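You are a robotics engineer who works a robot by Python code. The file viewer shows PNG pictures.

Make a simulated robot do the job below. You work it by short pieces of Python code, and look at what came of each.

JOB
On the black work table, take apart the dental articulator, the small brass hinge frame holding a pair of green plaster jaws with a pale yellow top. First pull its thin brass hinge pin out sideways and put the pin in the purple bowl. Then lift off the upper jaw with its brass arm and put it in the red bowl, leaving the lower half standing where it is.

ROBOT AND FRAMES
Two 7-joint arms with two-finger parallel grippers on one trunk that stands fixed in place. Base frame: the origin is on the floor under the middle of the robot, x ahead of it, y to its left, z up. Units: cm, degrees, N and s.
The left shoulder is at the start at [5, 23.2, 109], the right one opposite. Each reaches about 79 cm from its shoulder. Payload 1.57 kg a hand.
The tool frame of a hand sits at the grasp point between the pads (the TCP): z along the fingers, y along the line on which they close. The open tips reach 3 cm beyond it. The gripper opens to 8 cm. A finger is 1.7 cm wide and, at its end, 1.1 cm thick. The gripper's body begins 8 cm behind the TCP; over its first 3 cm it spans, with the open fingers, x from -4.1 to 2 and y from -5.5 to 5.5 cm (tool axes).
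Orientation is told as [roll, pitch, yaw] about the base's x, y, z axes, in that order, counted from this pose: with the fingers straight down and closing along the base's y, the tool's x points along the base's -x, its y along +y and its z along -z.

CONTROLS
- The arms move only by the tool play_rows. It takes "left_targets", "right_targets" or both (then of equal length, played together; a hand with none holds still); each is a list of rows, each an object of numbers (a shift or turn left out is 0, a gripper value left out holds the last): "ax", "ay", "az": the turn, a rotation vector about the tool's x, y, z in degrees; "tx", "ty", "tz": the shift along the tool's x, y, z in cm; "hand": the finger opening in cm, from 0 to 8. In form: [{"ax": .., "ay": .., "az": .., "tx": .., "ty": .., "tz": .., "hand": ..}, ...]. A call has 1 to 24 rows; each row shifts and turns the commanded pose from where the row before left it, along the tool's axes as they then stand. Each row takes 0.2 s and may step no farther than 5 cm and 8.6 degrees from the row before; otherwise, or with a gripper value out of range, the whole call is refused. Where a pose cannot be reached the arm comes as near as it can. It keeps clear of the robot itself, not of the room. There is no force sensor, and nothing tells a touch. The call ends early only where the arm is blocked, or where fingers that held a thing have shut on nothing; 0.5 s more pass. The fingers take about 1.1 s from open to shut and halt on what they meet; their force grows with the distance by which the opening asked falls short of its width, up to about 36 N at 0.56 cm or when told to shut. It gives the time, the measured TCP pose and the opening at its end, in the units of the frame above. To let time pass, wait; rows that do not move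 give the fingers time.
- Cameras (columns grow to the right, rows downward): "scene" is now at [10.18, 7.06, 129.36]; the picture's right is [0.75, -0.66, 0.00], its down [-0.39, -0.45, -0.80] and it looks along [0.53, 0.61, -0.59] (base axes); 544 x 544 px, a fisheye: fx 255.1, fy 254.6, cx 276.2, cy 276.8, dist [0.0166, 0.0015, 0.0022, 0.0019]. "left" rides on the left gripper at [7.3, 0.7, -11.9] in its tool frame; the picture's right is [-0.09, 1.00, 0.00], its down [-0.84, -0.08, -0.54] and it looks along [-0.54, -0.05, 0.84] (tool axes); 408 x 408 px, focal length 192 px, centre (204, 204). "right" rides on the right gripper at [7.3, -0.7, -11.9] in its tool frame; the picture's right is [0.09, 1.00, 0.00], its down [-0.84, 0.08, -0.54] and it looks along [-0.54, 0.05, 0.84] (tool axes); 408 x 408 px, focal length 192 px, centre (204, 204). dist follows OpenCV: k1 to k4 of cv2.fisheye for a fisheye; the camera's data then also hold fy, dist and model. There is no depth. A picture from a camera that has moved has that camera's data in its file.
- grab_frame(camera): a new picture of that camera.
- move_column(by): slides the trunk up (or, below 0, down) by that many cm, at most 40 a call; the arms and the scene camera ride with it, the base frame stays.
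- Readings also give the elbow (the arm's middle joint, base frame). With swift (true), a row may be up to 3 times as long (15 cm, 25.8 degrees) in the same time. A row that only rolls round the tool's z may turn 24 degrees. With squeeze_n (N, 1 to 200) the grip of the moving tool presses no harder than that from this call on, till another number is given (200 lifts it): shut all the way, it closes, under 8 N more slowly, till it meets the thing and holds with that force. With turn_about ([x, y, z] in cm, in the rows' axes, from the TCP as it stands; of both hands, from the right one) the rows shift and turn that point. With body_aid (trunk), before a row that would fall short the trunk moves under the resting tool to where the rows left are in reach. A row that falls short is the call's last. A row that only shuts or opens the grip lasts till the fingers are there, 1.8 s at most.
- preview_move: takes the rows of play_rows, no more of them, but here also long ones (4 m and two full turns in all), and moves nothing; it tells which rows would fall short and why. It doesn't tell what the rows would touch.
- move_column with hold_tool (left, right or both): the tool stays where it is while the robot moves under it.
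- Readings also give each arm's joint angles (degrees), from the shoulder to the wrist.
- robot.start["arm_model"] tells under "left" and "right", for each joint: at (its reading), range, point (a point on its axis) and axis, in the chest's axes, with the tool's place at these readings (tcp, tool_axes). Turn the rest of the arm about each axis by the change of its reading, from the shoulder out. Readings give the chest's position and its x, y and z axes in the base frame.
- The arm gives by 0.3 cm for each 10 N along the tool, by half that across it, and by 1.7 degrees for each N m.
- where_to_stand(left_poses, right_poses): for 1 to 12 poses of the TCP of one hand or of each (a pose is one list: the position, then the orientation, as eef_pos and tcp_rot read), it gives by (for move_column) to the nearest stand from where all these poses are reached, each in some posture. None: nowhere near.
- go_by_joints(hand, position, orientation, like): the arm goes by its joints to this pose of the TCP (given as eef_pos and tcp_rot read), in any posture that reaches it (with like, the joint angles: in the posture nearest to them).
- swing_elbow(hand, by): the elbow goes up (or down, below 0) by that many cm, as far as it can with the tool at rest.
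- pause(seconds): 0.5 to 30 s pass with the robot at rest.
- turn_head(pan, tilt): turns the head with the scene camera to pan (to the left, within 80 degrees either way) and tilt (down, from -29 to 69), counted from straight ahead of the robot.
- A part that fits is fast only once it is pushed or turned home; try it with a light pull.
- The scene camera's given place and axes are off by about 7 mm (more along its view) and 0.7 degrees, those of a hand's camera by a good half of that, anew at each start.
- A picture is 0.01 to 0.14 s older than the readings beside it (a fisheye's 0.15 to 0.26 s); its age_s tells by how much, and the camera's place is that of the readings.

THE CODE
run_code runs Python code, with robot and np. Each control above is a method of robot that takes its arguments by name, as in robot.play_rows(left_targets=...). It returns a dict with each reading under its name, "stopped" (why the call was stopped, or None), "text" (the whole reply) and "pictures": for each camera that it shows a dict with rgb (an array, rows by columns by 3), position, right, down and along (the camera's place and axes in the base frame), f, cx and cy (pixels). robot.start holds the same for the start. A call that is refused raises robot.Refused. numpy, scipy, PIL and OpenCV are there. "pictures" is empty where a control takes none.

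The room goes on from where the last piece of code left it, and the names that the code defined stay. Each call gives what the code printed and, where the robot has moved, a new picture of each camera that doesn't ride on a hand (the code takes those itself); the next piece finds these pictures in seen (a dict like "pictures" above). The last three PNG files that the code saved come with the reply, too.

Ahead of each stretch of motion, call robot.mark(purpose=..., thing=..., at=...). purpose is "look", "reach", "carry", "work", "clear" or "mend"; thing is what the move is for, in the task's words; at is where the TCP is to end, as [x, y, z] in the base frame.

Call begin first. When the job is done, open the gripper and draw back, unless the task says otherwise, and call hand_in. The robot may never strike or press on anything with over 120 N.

Request:
begin()

```text
The code runs in /workdir/runs/start0.
t: 0.0
left_eef_pos: [36.33, 43.69, 118.79]
left_tcp_rot: [0.0, 0.0, 0.1]
left_width: 8.0
left_joint angles: [-9.0, 131.6, 26.2, 75.0, 128.7, -110.3, 5.6]
left_elbow: [10.04, 44.52, 128.71]
right_eef_pos: [40.8, 4.55, 114.95]
right_tcp_rot: [0.0, 0.0, 0.1]
right_width: 8.02
right_joint angles: [119.7, -4.4, -76.9, 57.4, -68.9, 113.6, -110.2]
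right_elbow: [30.38, -18.81, 123.93]
trunk travel left (down, up): [-25.8, 18.5]
chest position: [0.06, 0.01, 108.94]
chest axes: [[1.0, 0.0004, 0.0], [-0.0004, 1.0, 0.0], [0.0, 0.0, 1.0]]
head pan, tilt: [48.8, 36.4]
at 0 s; pictures: scene
```

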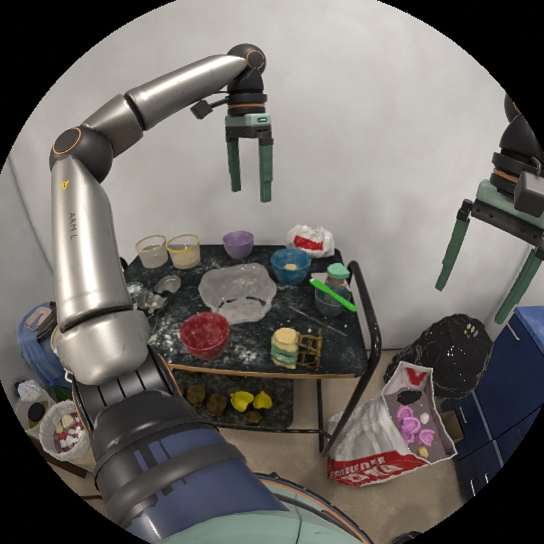

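```python
from PIL import Image
import cv2, json
print(robot.start.keys())
print(robot.start['arm_model'])
def save(p,name,s=2,crop=None):
    im=Image.fromarray(p['rgb'].astype(np.uint8))
    if crop: im=im.crop(crop)
    im=im.resize((int(im.width*s),int(im.height*s)),Image.LANCZOS)
    im.save(name)
P={}
for c in ['scene','left','right']:
    r=robot.grab_frame(camera=c)
    p=r['pictures'][c]; P[c]=p
    print(c,{k:v for k,v in p.items() if k!='rgb'})
save(P['scene'],'s.png',4,(120,200,400,420))
save(P['left'],'l.png',2.5)
save(P['right'],'r.png',2.5)
```

```text
dict_keys(['stopped', 'text', 't', 'left_eef_pos', 'left_tcp_rot', 'left_width', 'left_joint angles', 'left_elbow', 'right_eef_pos', 'right_tcp_rot', 'right_width', 'right_joint angles', 'right_elbow', 'trunk travel left (down, up)', 'chest position', 'chest axes', 'head pan, tilt', 'pictures', 'arm_model'])
{'left': {'at': [-9.05, 131.65, 26.17, 74.99, 128.69, -110.32, 5.58], 'range': [[-66.0, 170.0], [-23.0, 147.0], [-147.0, 147.0], [2.0, 144.0], [-164.0, 164.0], [-115.0, 115.0], [-172.0, 172.0]], 'point': [[5.0, 16.77, 0.0], [5.0, 23.21, 0.0], [5.92, 29.81, 5.8], [9.95, 44.63, 19.7], [18.18, 45.41, 24.04], [36.27, 43.67, 30.79], [36.27, 43.67, 25.29]], 'axis': [[0.0, -1.0, 0.0], [0.9876, 0.0, -0.1572], [-0.1045, -0.7472, -0.6563], [0.3301, 0.5964, -0.7316], [-0.9332, 0.0896, -0.348], [-0.0955, -0.9954, -0.0002], [-0.0007, -0.0001, 1.0]], 'slides': [False, False, False, False, False, False, False], 'tcp': [36.28, 43.67, 9.79], 'tool_axes': [[-1.0, -0.0018, -0.0007], [-0.0018, 1.0, 0.0001], [0.0007, 0.0001, -1.0]]}, 'right': {'at': [119.72, -4.43, -76.86, 57.44, -68.85, 113.61, -110.21], 'range': [[-66.0, 170.0], [-23.0, 147.0], [-147.0, 147.0], [2.0, 144.0], [-164.0, 164.0], [-115.0, 115.0], [-172.0, 172.0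]], 'point': [[5.0, -16.77, 0.0], [5.0, -23.21, 0.0], [12.65, -22.53, 4.37], [30.14, -18.99, 14.88], [34.68, -12.07, 19.2], [40.8, 4.6, 26.97], [40.8, 4.6, 21.47]], 'axis': [[0.0, -1.0, 0.0], [0.4958, 0.0, -0.8684], [0.8658, 0.0772, 0.4943], [-0.4676, -0.2266, 0.8544], [0.3159, 0.8599, 0.401], [-0.9387, 0.3449, 0.0], [0.0002, 0.0005, -1.0]], 'slides': [False, False, False, False, False, False, False], 'tcp': [40.8, 4.61, 5.97], 'tool_axes': [[-1.0, -0.0006, -0.0002], [-0.0006, 1.0, 0.0005], [0.0002, 0.0005, -1.0]]}}
scene {'position': array([ 10.18,   7.06, 129.36]), 'right': array([ 0.7524, -0.6587,  0.    ]), 'down': array([-0.3912, -0.4469, -0.8045]), 'along': array([ 0.5299,  0.6054, -0.5939]), 'f': 255.1, 'cx': 276.2, 'cy': 276.8, 'fy': 254.6, 'dist': array([0.0166, 0.0015, 0.0022, 0.0019]), 'model': 'fisheye', 'age_s': 0.18}
left {'position': array([ 28.82,  44.33, 130.75]), 'right': array([0.0912, 0.9958, 0.0031]), 'down': array([ 0.836 , -0.0783,  0.5431]), 'along': array([ 0.5411, -0.0469, -0.8397]), 'f': 192.1, 'cx': 204.0, 'cy': 204.0, 'age_s': 0.044}
right {'position': array([ 33.47,   3.89, 126.81]), 'right': array([-0.0934,  0.9957,  0.0025]), 'down': array([0.8371, 0.0771, 0.5415]), 'along': array([ 0.5389,  0.0526, -0.8408]), 'f': 192.1, 'cx': 204.0, 'cy': 204.0, 'age_s': 0.043}
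at 0 s; pictures: s.png, l.png, r.png
```

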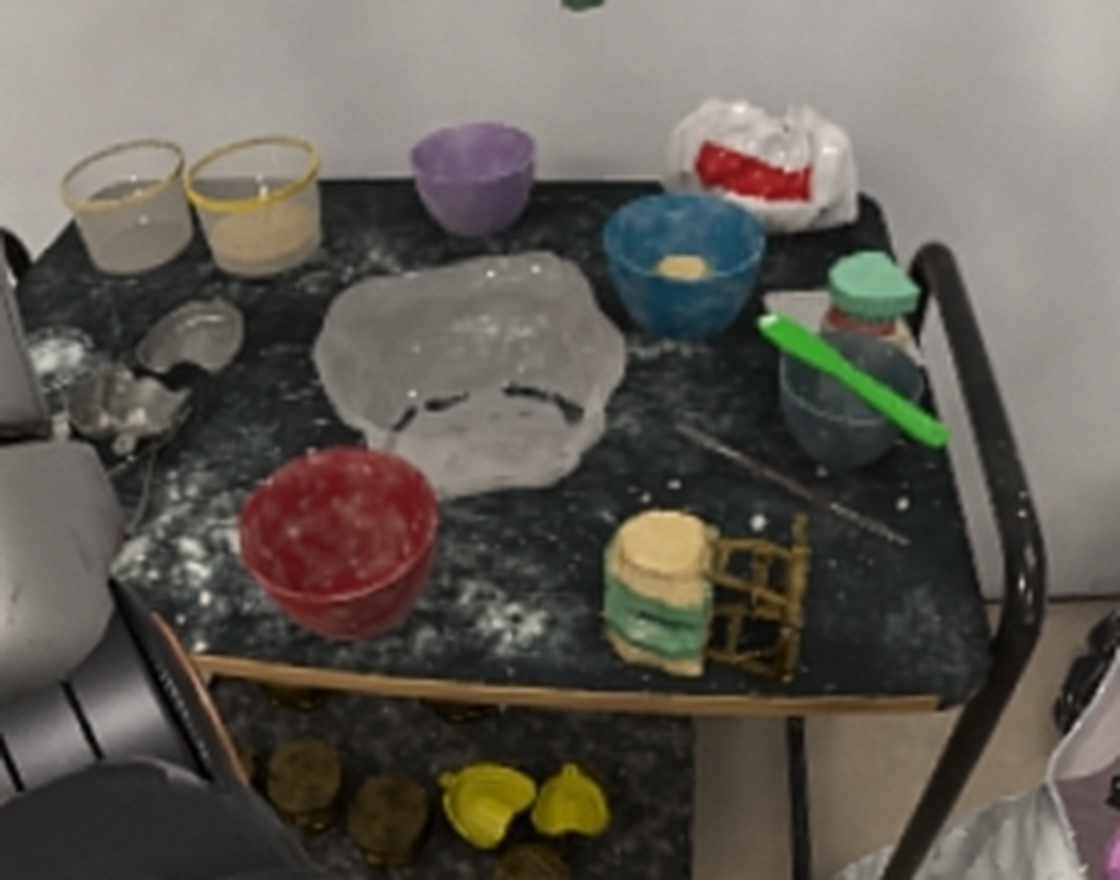

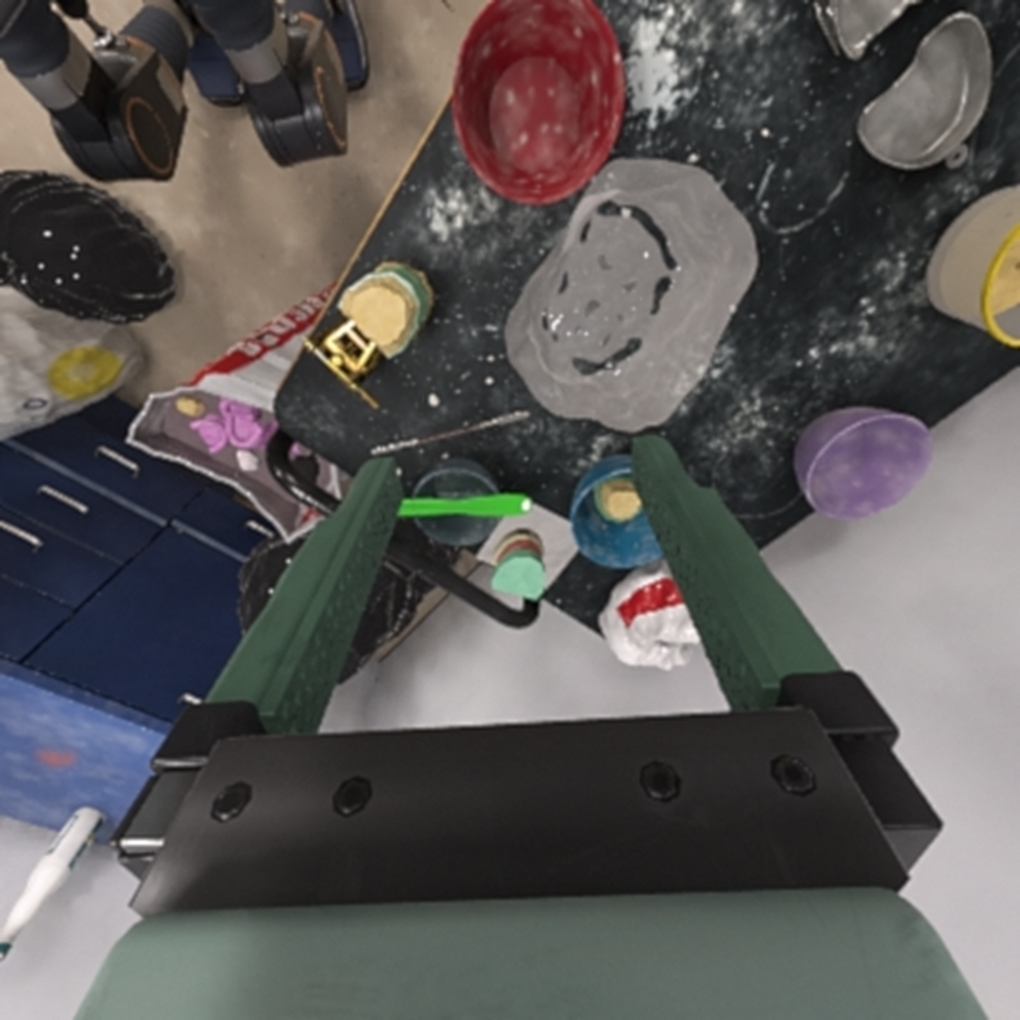

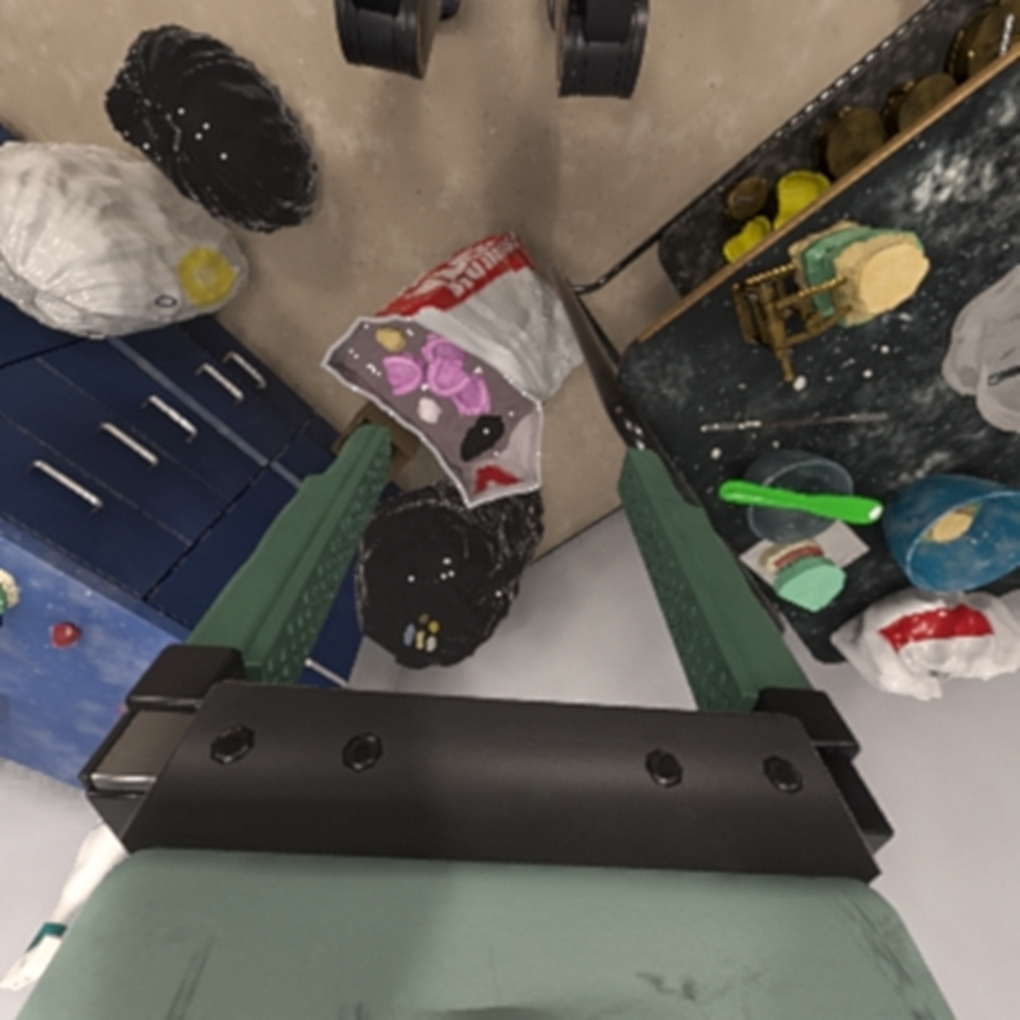

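```python
save(P['scene'],'s.png',14,(262,312,332,382))
save(P['left'],'l.png',14,(112,98,182,168))
save(P['right'],'r.png',10,(282,70,382,170))
```

```text
at 0 s; pictures: s.png, l.png, r.png
```

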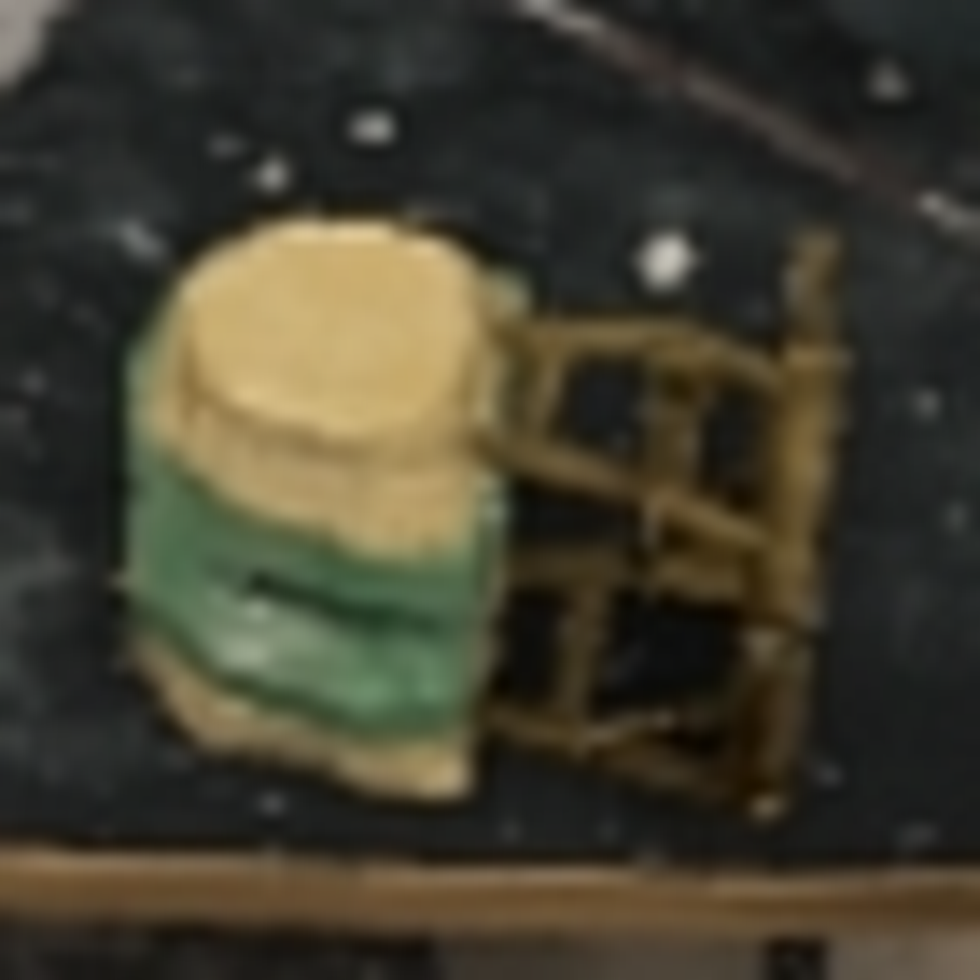

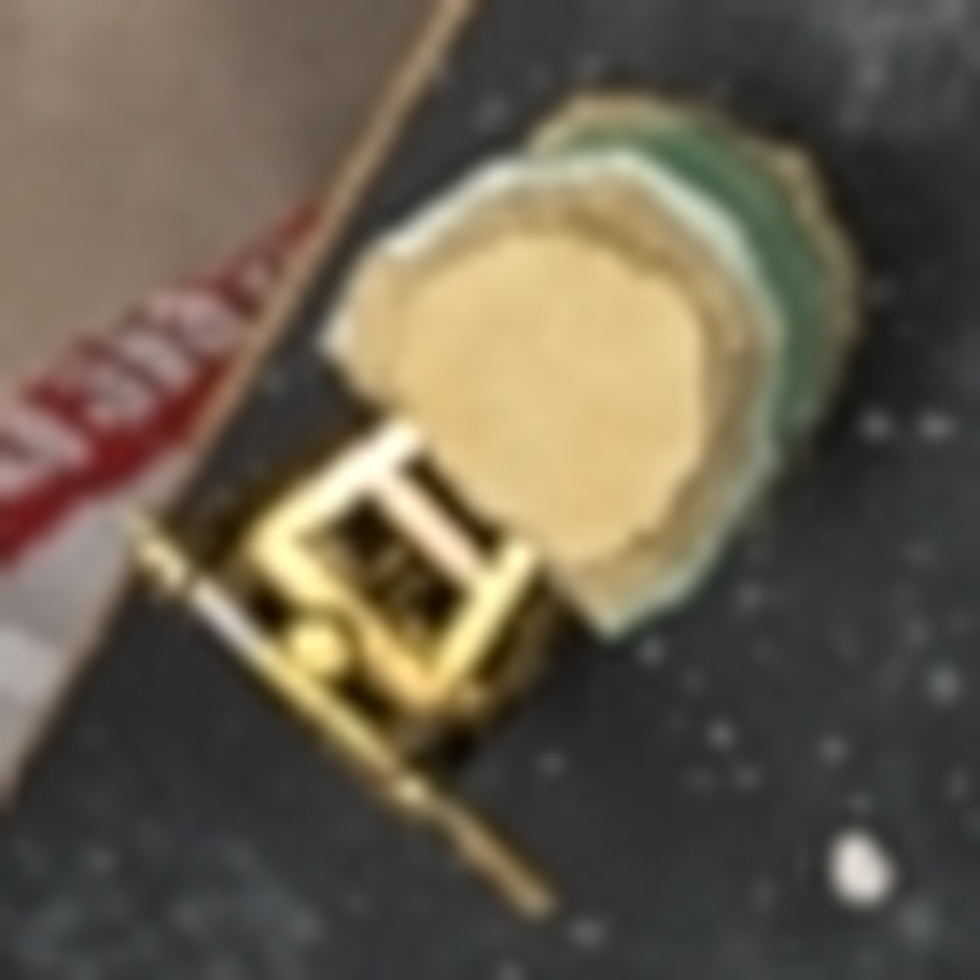

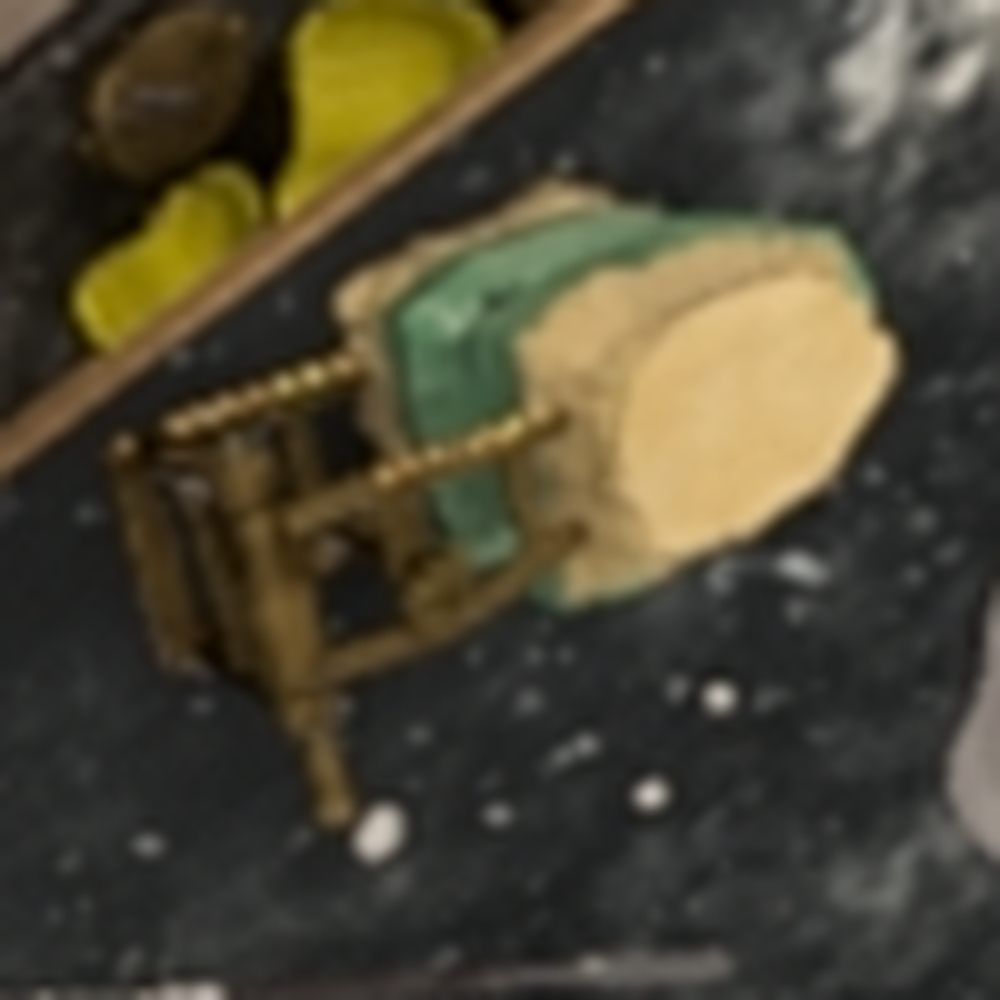

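```python
from scipy.spatial.transform import Rotation as Rot
np.set_printoptions(precision=2,suppress=True)
def ray(p,u,v):
    if p.get('model')=='fisheye':
        x=(u-p['cx'])/p['f']; y=(v-p['cy'])/p['fy']
        td=np.hypot(x,y); k=p['dist']; t=td
        for i in range(20): t=td/(1+k[0]*t**2+k[1]*t**4+k[2]*t**6+k[3]*t**8)
        d=np.array([np.sin(t)*x/td,np.sin(t)*y/td,np.cos(t)])
    else:
        d=np.array([(u-p['cx'])/p['f'],(v-p['cy'])/p['f'],1])
    d=d[0]*p['right']+d[1]*p['down']+d[2]*p['along']
    return np.array(p['position'],float),d/np.linalg.norm(d)
def proj(p,X):
    d=np.array(X,float)-p['position']
    x,y,z=d@p['right'],d@p['down'],d@p['along']
    if p.get('model')=='fisheye':
        r=np.hypot(x,y); t=np.arctan2(r,z); k=p['dist']
        td=t*(1+k[0]*t**2+k[1]*t**4+k[2]*t**6+k[3]*t**8)
        return np.array([p['cx']+p['f']*td*x/r,p['cy']+p['fy']*td*y/r])
    return np.array([p['cx']+p['f']*x/z,p['cy']+p['f']*y/z])
def tri(obs):
    A=np.zeros((3,3));b=np.zeros(3)
    for p,(u,v) in obs:
        o,d=ray(p,u,v); M=np.eye(3)-np.outer(d,d); A+=M;b+=M@o
    X=np.linalg.solve(A,b)
    return X,[np.round(proj(p,X)-uv,1) for p,uv in obs]
def onz(p,uv,z):
    o,d=ray(p,*uv); return o+d*(z-o[2])/d[2]
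S=lambda x,y:(P['scene'],(262+x/14,312+y/14))
L=lambda x,y:(P['left'],(112+x/14,98+y/14))
R=lambda x,y:(P['right'],(282+x/10,70+y/10))
print('white crumb',tri([S(665,260),L(860,868),R(380,832)]))
print('crumb2',tri([S(372,127),L(935,427),R(718,696)]))
print('pin tip',tri([S(820,235),L(545,910),R(338,825)]))
print('pin collar',tri([S(812,355),L(415,793),R(303,712)]))
print('hinge other end',tri([S(785,625),L(140,540),R(242,455)]))
print('top centre',tri([S(330,330),L(555,395),R(755,410)]))
S2=lambda x,y:(P['scene'],(120+x/4,200+y/4))
L2=lambda x,y:(P['left'],(x/2.5,y/2.5))
R2=lambda x,y:(P['right'],(x/2.5,y/2.5))
print('tool end1',tri([S2(678,426),L2(529,413),R2(888,417)]))
print('tool end2',tri([S2(906,543),L2(373,452),R2(702,429)]))
print('green end',tri([S2(768,321),L2(526,505),R2(875,513)]))
print('purple rim c',tri([S2(474,150),L2(868,467)]))
print('red rim c',tri([S2(339,524),L2(538,90)]))
print('mint top',tri([S2(872,275),L2(519,579),R2(812,586)]))
```

```text
white crumb (array([46.21, 34.51, 79.32]), [array([ 1.2, -0.7]), array([ 0.3, -1.7]), array([-0.2,  0.4])])
crumb2 (array([39.81, 37.41, 84.28]), [array([-2.8,  1.7]), array([-0.4,  9.7]), array([ 3.5, -6.6])])
pin tip (array([44.56, 29.94, 84.95]), [array([ 1.7, -0.7]), array([ 0.5, -1.7]), array([0.2, 0.1])])
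pin collar (array([42.29, 28.19, 85.04]), [array([ 1.4, -0.4]), array([ 0.3, -1.6]), array([0.3, 0.4])])
hinge other end (array([37.65, 24.82, 85.28]), [array([ 0.8, -0.2]), array([-0.2, -1.7]), array([-0.1,  1.3])])
top centre (array([35.66, 32.75, 87.32]), [array([ 1.1, -1.5]), array([ 0.3, -2.2]), array([-1.4,  0.3])])
tool end1 (array([48.72, 44.91, 79.39]), [array([ 0.8, -1.2]), array([ 0.4, -1.5]), array([-0.9, -0.1])])
tool end2 (array([51.87, 26.34, 79.41]), [array([ 1.6, -0.3]), array([ 0.4, -1.3]), array([0.6, 0.2])])
green end (array([56.83, 43.88, 85.47]), [array([ 1.8, -1.4]), array([ 0.7, -2.1]), array([-0.2, -0.2])])
purple rim c (array([56.25, 80.96, 84.67]), [array([ 0.9, -0.3]), array([ 0.8, -1.2])])
red rim c (array([22.69, 46.95, 85.42]), [array([-1.1,  0. ]), array([-0.6,  1.8])])
mint top (array([67.38, 42.25, 85.38]), [array([ 2.1, -0.7]), array([ 0.6, -2.4]), array([0.9, 0.6])])
at 0 s; pictures: none, as the robot has not moved
```

```python
save(P['scene'],'s.png',16,(212,220,266,268))
save(P['left'],'l.png',12,(305,150,385,220))
save(P['left'],'r.png',10,(140,160,240,250))
```

```text
at 0 s; pictures: s.png, l.png, r.png
```

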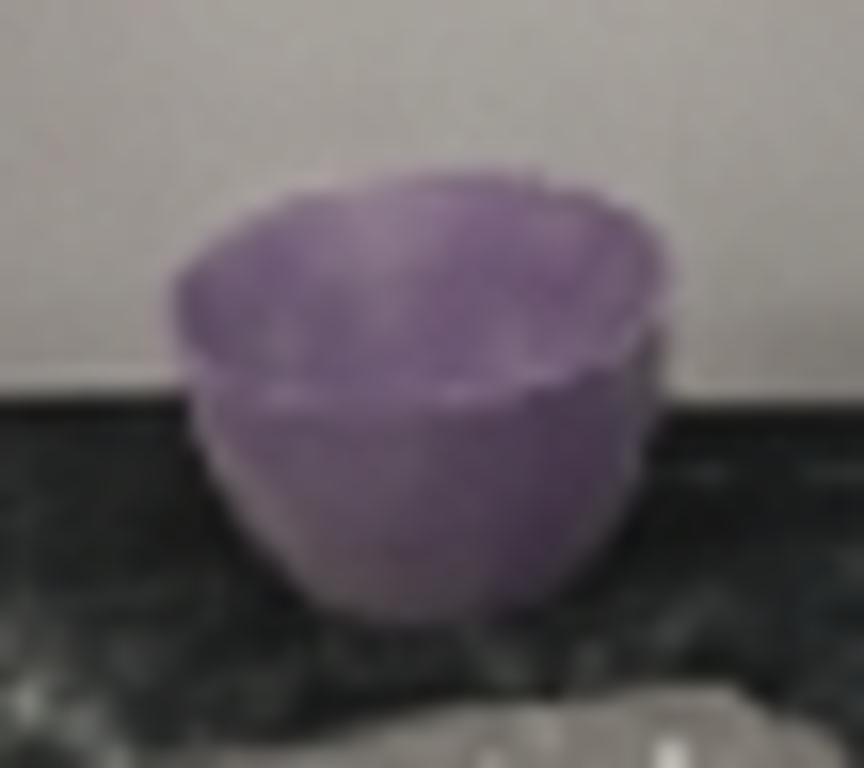

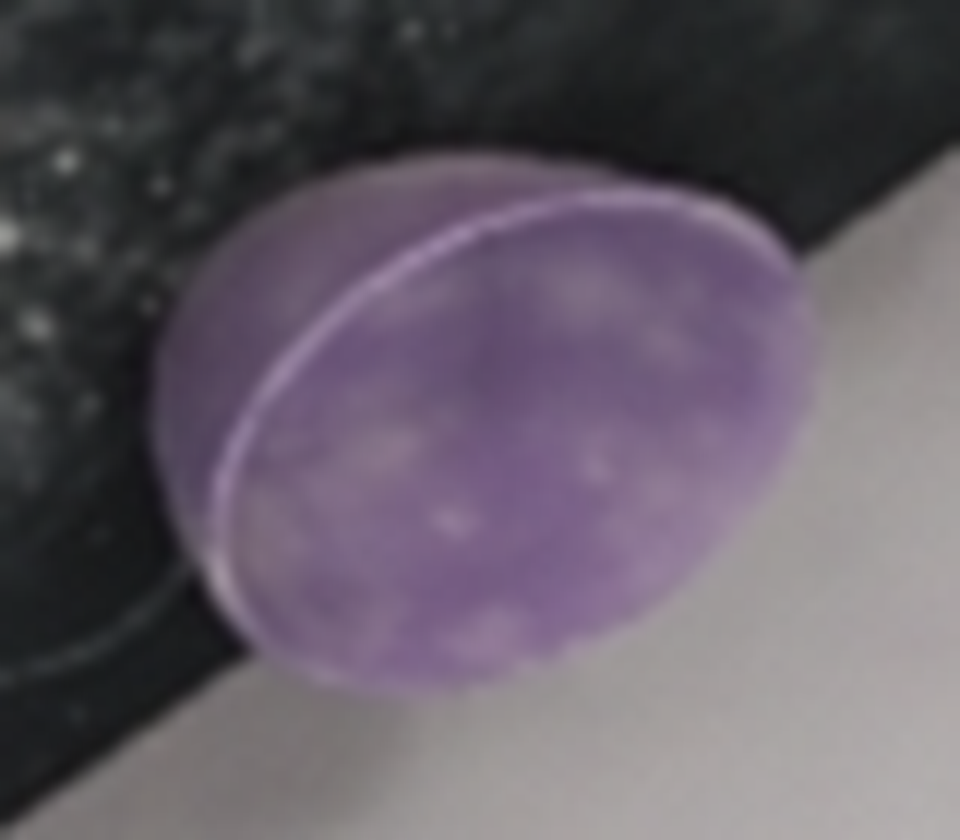

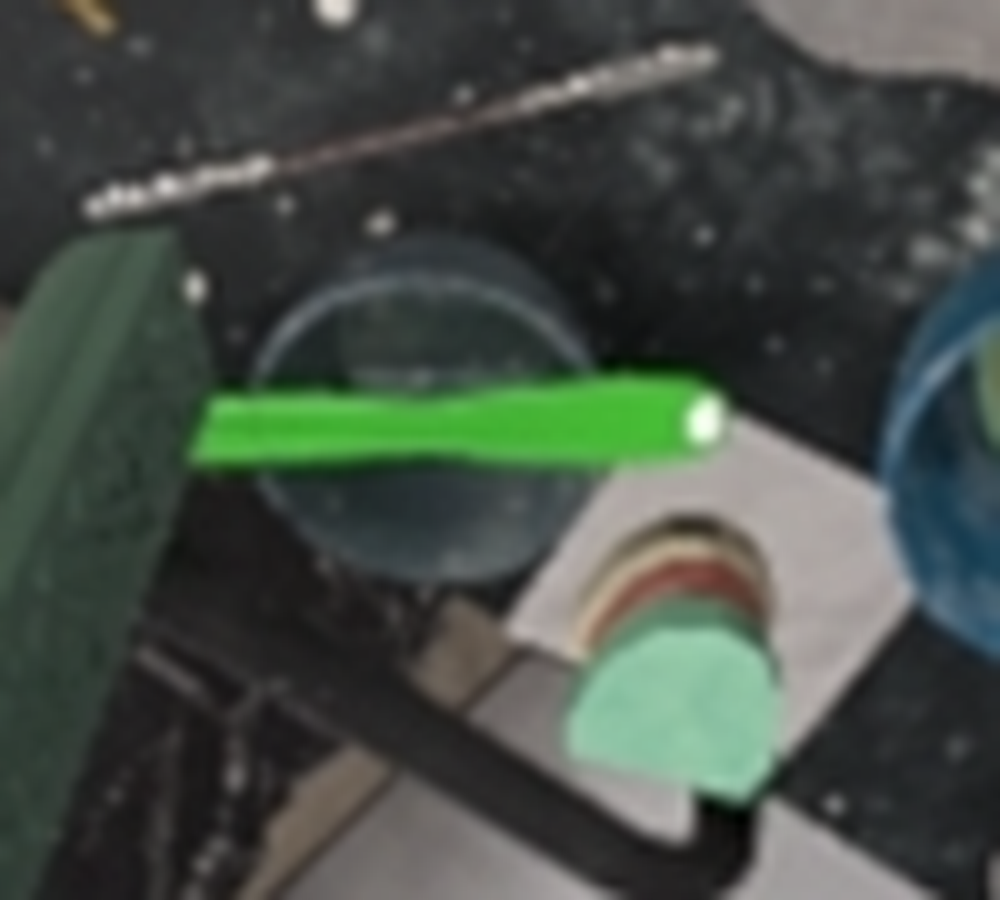

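```python
from scipy.optimize import least_squares
def fitcirc(obs,x0):
    def f(x):
        return [np.linalg.norm(onz(p,uv,x[2])[:2]-x[:2])-x[3] for p,uv in obs]
    r=least_squares(f,x0); return r.x,np.abs(r.fun).max()
so=[(P['scene'],(212+x/16,220+y/16)) for x,y in [(172,305),(270,205),(450,170),(600,190),(668,270),(600,365),(420,400),(260,395)]]
lo=[(P['left'],(305+x/12,150+y/12)) for x,y in [(212,530),(280,375),(450,235),(640,190),(780,240),(820,350),(740,530),(590,640),(420,697),(270,660)]]
print('purple',fitcirc(so+lo,[56,81,85,5]))
for z in (84,85,86,87):
    for o in (so,lo):
        pts=np.array([onz(p,uv,z)[:2] for p,uv in o])
        r=least_squares(lambda x:np.linalg.norm(pts-x[:2],axis=1)-x[2],[56,81,5]); print(z,r.x,end='  ')
    print()
so=[S2(*q) for q in [(240,528),(275,468),(350,447),(415,468),(438,520),(405,578),(335,602),(270,580)]]
lo=[L2(*q) for q in [(453,95),(470,160),(530,203),(590,180),(624,95),(610,25),(470,25)]]
print('red',fitcirc(so+lo,[22,47,85,6]))
so=[S2(*q) for q in [(780,372),(810,412),(860,424),(922,385),(895,345)]]
lo=[(P['left'],(140+x/10,160+y/10)) for x,y in [(255,375),(320,300),(420,275),(540,310),(590,365),(590,500),(450,582),(320,550)]]
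ro=[R2(*q) for q in [(800,453),(852,485),(800,541),(750,515)]]
print('grey',fitcirc(so+lo+ro,[57,36,85,5]))
print('green other end',tri([S2(940,436),R2(724,491)]))
print('wall edge',onz(P['left'],(305+0/12,150+825/12),79.3),onz(P['left'],(305+960/12,150+150/12),79.3))
print('front edge',onz(P['left'],(448/2.5,105/2.5),79.3),onz(P['left'],(280/2.5,390/2.5),79.3))
print('handle far',tri([S2(932,252),L2(520,618)]))
```

```text
purple (array([57.06, 81.8 , 83.99,  6.34]), np.float64(1.0339036155844958))
84 [56.46 82.09  6.15]  84 [57.48 81.58  6.5 ]  
85 [55.44 80.43  6.01]  85 [56.87 80.78  6.36]  
86 [54.42 78.78  5.88]  86 [56.26 79.99  6.22]  
87 [53.4  77.12  5.74]  87 [55.64 79.19  6.08]  
red (array([23.09, 47.08, 85.56,  6.11]), np.float64(0.37723103681937875))
grey (array([56.9 , 36.  , 84.95,  5.1 ]), np.float64(1.0058381152459122))
green other end (array([56.56, 28.56, 84.14]), [array([0.3, 0.7]), array([0.7, 0.3])])
wall edge [71.02 74.74 79.3 ] [52.89 93.31 79.3 ]
front edge [21.86 39.99 79.3 ] [44.02 17.77 79.3 ]
handle far (array([74.83, 41.74, 84.83]), [array([ 1.3, -1.2]), array([ 0.4, -1.7])])
at 0 s; pictures: none, as the robot has not moved
```

```python
R0=np.diag([-1.,1,-1])
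def Rm(rpy): return Rot.from_euler('xyz',rpy,degrees=True).as_matrix()@R0
def rpy(Rr): return Rot.from_matrix(Rr@R0.T).as_euler('xyz',degrees=True)
for pit in (-35,-45,-55,-60,-65,-70,-80):
    for pos in ([55,79,88],[56,80.2,87.5],[57,81.4,87.5]):
        try:
            r=robot.where_to_stand(left_poses=[pos+[0,pit,48]])
            print(pit,pos,r['text'] if isinstance(r,dict) else r)
        except Exception as e: print(pit,pos,e)
for ps in ([43.6,29.2,86.5,0,0,36.5],[50,34,86.5,0,0,36.5],[35.7,32.7,87,0,0,-53.5],[23,47,86,0,0,-53.5]):
    print(ps,robot.where_to_stand(left_poses=[ps])['text'])
for ps in ([35.7,32.7,86,0,-60,70],[35.7,32.7,86,0,-45,70],[35.7,32.7,82,0,-80,50]):
    print(ps,robot.where_to_stand(right_poses=[ps])['text'])
```

```text
-35 [55, 79, 88] by: None
-35 [56, 80.2, 87.5] by: None
-35 [57, 81.4, 87.5] by: None
-45 [55, 79, 88] by: None
-45 [56, 80.2, 87.5] by: None
-45 [57, 81.4, 87.5] by: None
-55 [55, 79, 88] by: None
-55 [56, 80.2, 87.5] by: None
-55 [57, 81.4, 87.5] by: None
-60 [55, 79, 88] by: None
-60 [56, 80.2, 87.5] by: None
-60 [57, 81.4, 87.5] by: None
-65 [55, 79, 88] by: None
-65 [56, 80.2, 87.5] by: None
-65 [57, 81.4, 87.5] by: None
-70 [55, 79, 88] by: None
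-70 [56, 80.2, 87.5] by: None
-70 [57, 81.4, 87.5] by: None
-80 [55, 79, 88] by: -10.0
-80 [56, 80.2, 87.5] by: None
-80 [57, 81.4, 87.5] by: None
[43.6, 29.2, 86.5, 0, 0, 36.5] by: 0.0
[50, 34, 86.5, 0, 0, 36.5] by: 0.0
[35.7, 32.7, 87, 0, 0, -53.5] by: 0.0
[23, 47, 86, 0, 0, -53.5] by: 0.0
[35.7, 32.7, 86, 0, -60, 70] by: -10.0
[35.7, 32.7, 86, 0, -45, 70] by: -10.0
[35.7, 32.7, 82, 0, -80, 50] by: -10.0
at 0 s; pictures: scene
```

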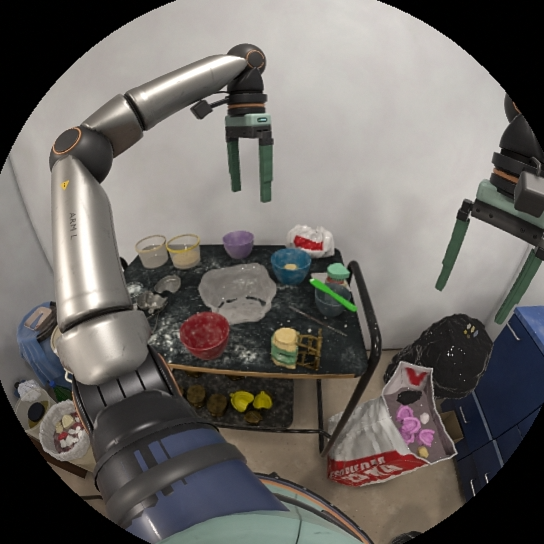

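```python
AM=robot.start['arm_model']
def fk(side,q,full=False):
    m=AM[side]; Rr=np.eye(3); t=np.zeros(3); pts=[]
    for i in range(7):
        a=np.array(m['axis'][i]);a/=np.linalg.norm(a); p=np.array(m['point'][i])
        pts.append(Rr@p+t)
        Ri=Rot.from_rotvec(a*np.radians(q[i]-m['at'][i])).as_matrix()
        t=Rr@(p-Ri@p)+t; Rr=Rr@Ri
    T=Rr@np.array(m['tcp'])+t; A=Rr@np.array(m['tool_axes']).T
    return (T,A,np.array(pts)) if full else (T,A)
for e in (2,10,15,20,30,40):
    q=list(AM['left']['at']);q[3]=e
    T,A,pts=fk('left',q,True); print(e,np.linalg.norm(pts[5]-pts[1]))
u48=np.array([np.cos(np.radians(48.2)),np.sin(np.radians(48.2)),0])
for pit in (-30,-40,-50,-60,-70,-80):
    best=None
    for d in np.arange(78,60,-1.0):
        pos=list(np.array([5,23.2,89])+u48*d)
        r=robot.where_to_stand(left_poses=[[float(x) for x in pos]+[0,pit,48]])
        if r.get('by') is not None: best=(d,r['by']);break
    print(pit,best, best and best[0]-21*np.sin(np.radians(-pit)))
```

```text
2 58.02017996404786
10 58.0868697685531
15 57.98484435862358
20 57.772470791132825
30 57.01850700364847
40 55.830721317532074
-30 (np.float64(65.0), 0.0) 54.5
-40 (np.float64(68.0), 0.0) 54.50146019658268
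-50 (np.float64(71.0), -10.0) 54.91306669450147
-60 (np.float64(73.0), -10.0) 54.81346652052679
-70 (np.float64(74.0), -10.0) 54.266454963495924
-80 (np.float64(75.0), -10.0) 54.31903718674363
at 0 s; pictures: scene
```

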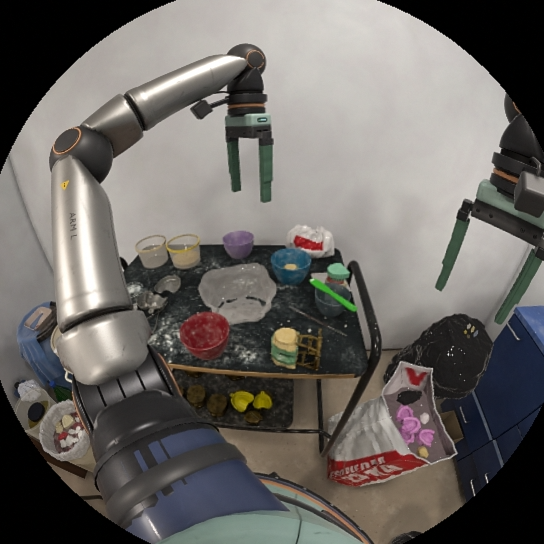

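```python
from scipy.spatial.transform import Slerp
def state():
    return robot.grab_frame(camera='left')
def cur(side='left'):
    r=state(); return np.array(r[side+'_eef_pos'],float),Rm(r[side+'_tcp_rot'])
def rows_from(p0,Ra,poses,hands=None):
    rows=[];p=np.array(p0,float);Rc=Ra
    for i,(pp,Rn) in enumerate(poses):
        t=Rc.T@(np.array(pp)-p); a=Rot.from_matrix(Rc.T@Rn).as_rotvec(degrees=True)
        row=dict(tx=float(t[0]),ty=float(t[1]),tz=float(t[2]),ax=float(a[0]),ay=float(a[1]),az=float(a[2]))
        if hands is not None and hands[i] is not None: row['hand']=float(hands[i])
        rows.append(row);p=np.array(pp,float);Rc=Rn
    return rows
p0,Ra=cur()
dz=np.array([0,0,11.])
for d,pit in [(75,-65),(75.5,-65),(76,-65),(76.5,-65),(77,-65)]:
    way=[([43.6,29.2,94]+dz,Rm([0,0,36.5])),([43.6,29.2,87]+dz,Rm([0,0,36.5])),([49.4,33.5,87]+dz,Rm([0,0,36.5])),([49.4,33.5,96]+dz,Rm([0,0,36.5])),
     ([52,56,97]+dz,Rm([0,-35,42])),(np.array([5,23.2,96])+u48*(d-1)+dz,Rm([0,pit,48])),(np.array([5,23.2,88])+u48*d+dz,Rm([0,pit,48]))]
    r=robot.preview_move(left_targets=rows_from(p0,Ra,way)); print(d,pit,r['text'])
```

```text
Traceback (most recent call last):
  File "code8", line 15, in <module>
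    p0,Ra=cur()
          ~~~^^
  File "code8", line 6, in cur
    r=state(); return np.array(r[side+'_eef_pos'],float),Rm(r[side+'_tcp_rot'])
                               ~^^^^^^^^^^^^^^^^^
KeyError: 'left_eef_pos'
at 0 s; pictures: none, as the robot has not moved
```

```python
print(state().keys())
LAST=robot.start
def cur(side='left'):
    return np.array(LAST[side+'_eef_pos'],float),Rm(LAST[side+'_tcp_rot'])
p0,Ra=cur()
dz=np.array([0,0,11.])
for d,pit in [(75,-65),(75.5,-65),(76,-65),(76.5,-65),(77,-65)]:
    way=[([43.6,29.2,94]+dz,Rm([0,0,36.5])),([43.6,29.2,87]+dz,Rm([0,0,36.5])),([49.4,33.5,87]+dz,Rm([0,0,36.5])),([49.4,33.5,96]+dz,Rm([0,0,36.5])),
     ([52,56,97]+dz,Rm([0,-35,42])),(np.array([5,23.2,96])+u48*(d-1)+dz,Rm([0,pit,48])),(np.array([5,23.2,88])+u48*d+dz,Rm([0,pit,48]))]
    r=robot.preview_move(left_targets=rows_from(p0,Ra,way)); print(d,pit,r['text'])
```

```text
dict_keys(['stopped', 'text', 'taken', 'pictures'])
75 -65 every row is in reach
75.5 -65 every row is in reach
76 -65 left hand would fall short: row 7 (row 7: joint 1 at its end (1 is at the shoulder); short by 0.8 cm and 0.0 degrees; another posture of the arm reaches the last pose; with body_aid the robot looks for a place from which the rows are in reach)
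76.5 -65 left hand would fall short: row 7 (row 7: joint 1 at its end (1 is at the shoulder); short by 1.9 cm and 0.0 degrees; another posture of the arm reaches the last pose; with body_aid the robot looks for a place from which the rows are in reach)
77 -65 left hand would fall short: row 7 (row 7: joint 1 at its end (1 is at the shoulder); short by 3.7 cm and 0.0 degrees; another posture of the arm reaches the last pose; with body_aid the robot looks for a place from which the rows are in reach)
at 0 s; pictures: scene
```

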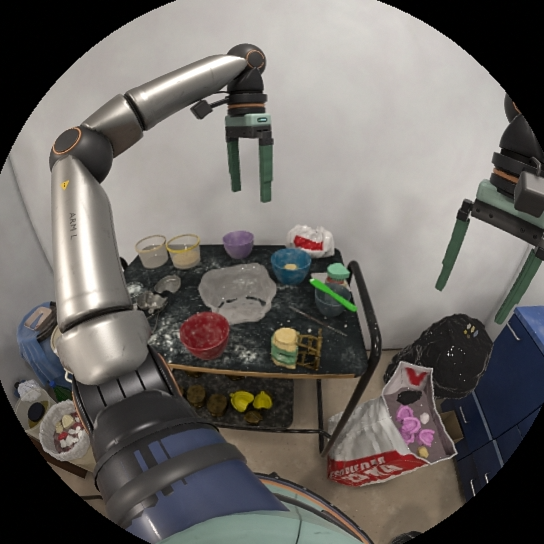

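```python
for h in (6,9,12,15,18):
    dz=np.array([0,0,float(h)])
    for d,pit in [(75,-65),(75.5,-65),(76,-65),(76,-70),(76.5,-70)]:
        way=[([43.6,29.2,94]+dz,Rm([0,0,36.5])),([43.6,29.2,87]+dz,Rm([0,0,36.5])),([49.4,33.5,87]+dz,Rm([0,0,36.5])),([49.4,33.5,94]+dz,Rm([0,0,36.5])),
         ([50,56,96]+dz,Rm([0,-35,42])),(np.array([5,23.2,96])+u48*(d-1.5)+dz,Rm([0,pit,48])),(np.array([5,23.2,88])+u48*d+dz,Rm([0,pit,48])),
         (np.array([5,23.2,96])+u48*(d-10)+dz,Rm([0,pit+10,48])),([35.7,32.7,95]+dz,Rm([0,0,-53.5])),([35.7,32.7,87]+dz,Rm([0,0,-53.5])),([35.7,32.7,94]+dz,Rm([0,0,-53.5])),
         ([22,48,94]+dz,Rm([0,0,-53.5])),([22,48,85]+dz,Rm([0,0,-53.5]))]
        r=robot.preview_move(left_targets=rows_from(p0,Ra,way)); print(h,d,pit,r['text'])
```

```text
6 75 -65 left hand would fall short: row 7 (row 7: joint 1 at its end (1 is at the shoulder); short by 1.6 cm and 0.0 degrees; another posture of the arm reaches the last pose; with body_aid the robot looks for a place from which the rows are in reach)
6 75.5 -65 left hand would fall short: row 7 (row 7: joint 1 at its end (1 is at the shoulder); short by 2.6 cm and 0.0 degrees; another posture of the arm reaches the last pose; with body_aid the robot looks for a place from which the rows are in reach)
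6 76 -65 left hand would fall short: row 7 (row 7: joint 1 at its end (1 is at the shoulder); short by 3.2 cm and 0.0 degrees; another posture of the arm reaches the last pose; with body_aid the robot looks for a place from which the rows are in reach)
6 76 -70 left hand would fall short: row 7 (row 7: joint 1 at its end (1 is at the shoulder); short by 3.1 cm and 0.0 degrees; another posture of the arm reaches the last pose; with body_aid the robot looks for a place from which the rows are in reach)
6 76.5 -70 left hand would fall short: row 7 (row 7: joint 1 at its end (1 is at the shoulder); short by 4.0 cm and 0.0 degrees; another posture of the arm reaches the last pose; with body_aid the robot looks for a place from which the rows are in reach)
9 75 -65 every row is in reach
9 75.5 -65 left hand would fall short: row 7 (row 7: joint 1 at its end (1 is at the shoulder); short by 0.8 cm and 0.0 degrees; another posture of the arm reaches the last pose; with body_aid the robot looks for a place from which the rows are in reach)
9 76 -65 left hand would fall short: row 7 (row 7: joint 1 at its end (1 is at the shoulder); short by 1.8 cm and 0.0 degrees; another posture of the arm reaches the last pose; with body_aid the robot looks for a place from which the rows are in reach)
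9 76 -70 left hand would fall short: row 7 (row 7: joint 1 at its end (1 is at the shoulder); short by 1.1 cm and 0.0 degrees; another posture of the arm reaches the last pose; with body_aid the robot looks for a place from which the rows are in reach)
9 76.5 -70 left hand would fall short: row 7 (row 7: joint 1 at its end (1 is at the shoulder); short by 2.2 cm and 0.0 degrees; another posture of the arm reaches the last pose; with body_aid the robot looks for a place from which the rows are in reach)
12 75 -65 every row is in reach
12 75.5 -65 every row is in reach
12 76 -65 every row is in reach
12 76 -70 every row is in reach
12 76.5 -70 left hand would fall short: row 7 (row 7: joint 1 at its end (1 is at the shoulder); short by 0.5 cm and 0.0 degrees; another posture of the arm reaches the last pose; with body_aid the robot looks for a place from which the rows are in reach)
15 75 -65 every row is in reach
15 75.5 -65 every row is in reach
15 76 -65 every row is in reach
15 76 -70 every row is in reach
15 76.5 -70 every row is in reach
18 75 -65 every row is in reach
18 75.5 -65 every row is in reach
18 76 -65 every row is in reach
18 76 -70 every row is in reach
18 76.5 -70 every row is in reach
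at 0 s; pictures: scene
```

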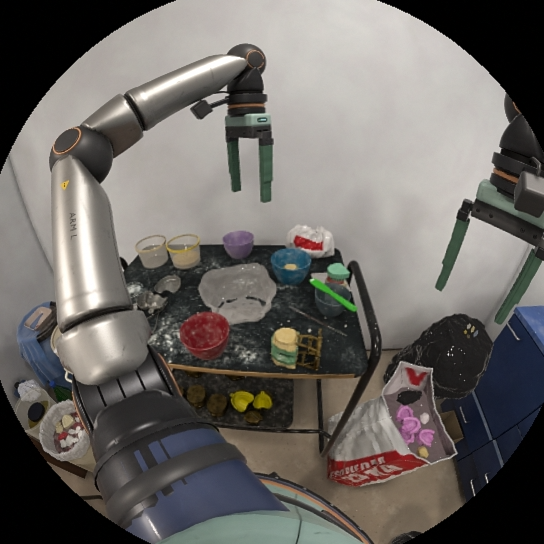

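```python
robot.mark(purpose='reach',thing='brass hinge pin',at=[36.3,43.7,103.8])
LAST=robot.move_column(by=-15); print(LAST['text'])
def shots(cs=('scene','left','right')):
    return {c:robot.grab_frame(camera=c)['pictures'][c] for c in cs}
import time
time.sleep(0.4)
P1=shots()
def around(p,X,half,name,px=1000):
    u,v=proj(p,X); u0,v0=int(round(u-half)),int(round(v-half)); s=px/(2*half)
    save(p,name,s,(u0,v0,u0+2*half,v0+2*half)); print(name,'origin',u0,v0,'scale',s)
    return lambda x,y:(p,(u0+x/s,v0+y/s))
S1=around(P1['scene'],[38.5,30,84],50,'s.png')
L1=around(P1['left'],[38.5,30,84],62,'l.png',992)
R1=around(P1['right'],[38.5,30,84],62,'r.png',992)
```

```text
t: 2.4
left_eef_pos: [36.25, 43.67, 103.78]
left_tcp_rot: [0.0, 0.0, 0.1]
left_width: 8.0
left_joint angles: [-9.2, 131.7, 26.4, 74.8, 128.6, -110.5, 5.6]
left_elbow: [9.62, 44.78, 113.36]
right_eef_pos: [40.86, 4.6, 99.98]
right_tcp_rot: [0.0, 0.0, 0.1]
right_width: 8.02
right_joint angles: [119.9, -4.5, -77.0, 57.2, -68.7, 113.7, -110.4]
right_elbow: [30.16, -18.73, 109.08]
trunk travel left (down, up): [-10.8, 33.5]
chest position: [-0.09, -0.03, 93.93]
chest axes: [[1.0, 0.0, 0.0], [0.0, 1.0, 0.0], [0.0, 0.0, 1.0]]
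head pan, tilt: [48.8, 36.4]
s.png origin 260 243 scale 10.0
l.png origin 63 94 scale 8.0
r.png origin 321 79 scale 8.0
at 2 s; pictures: scene, s.png, l.png, r.png
```

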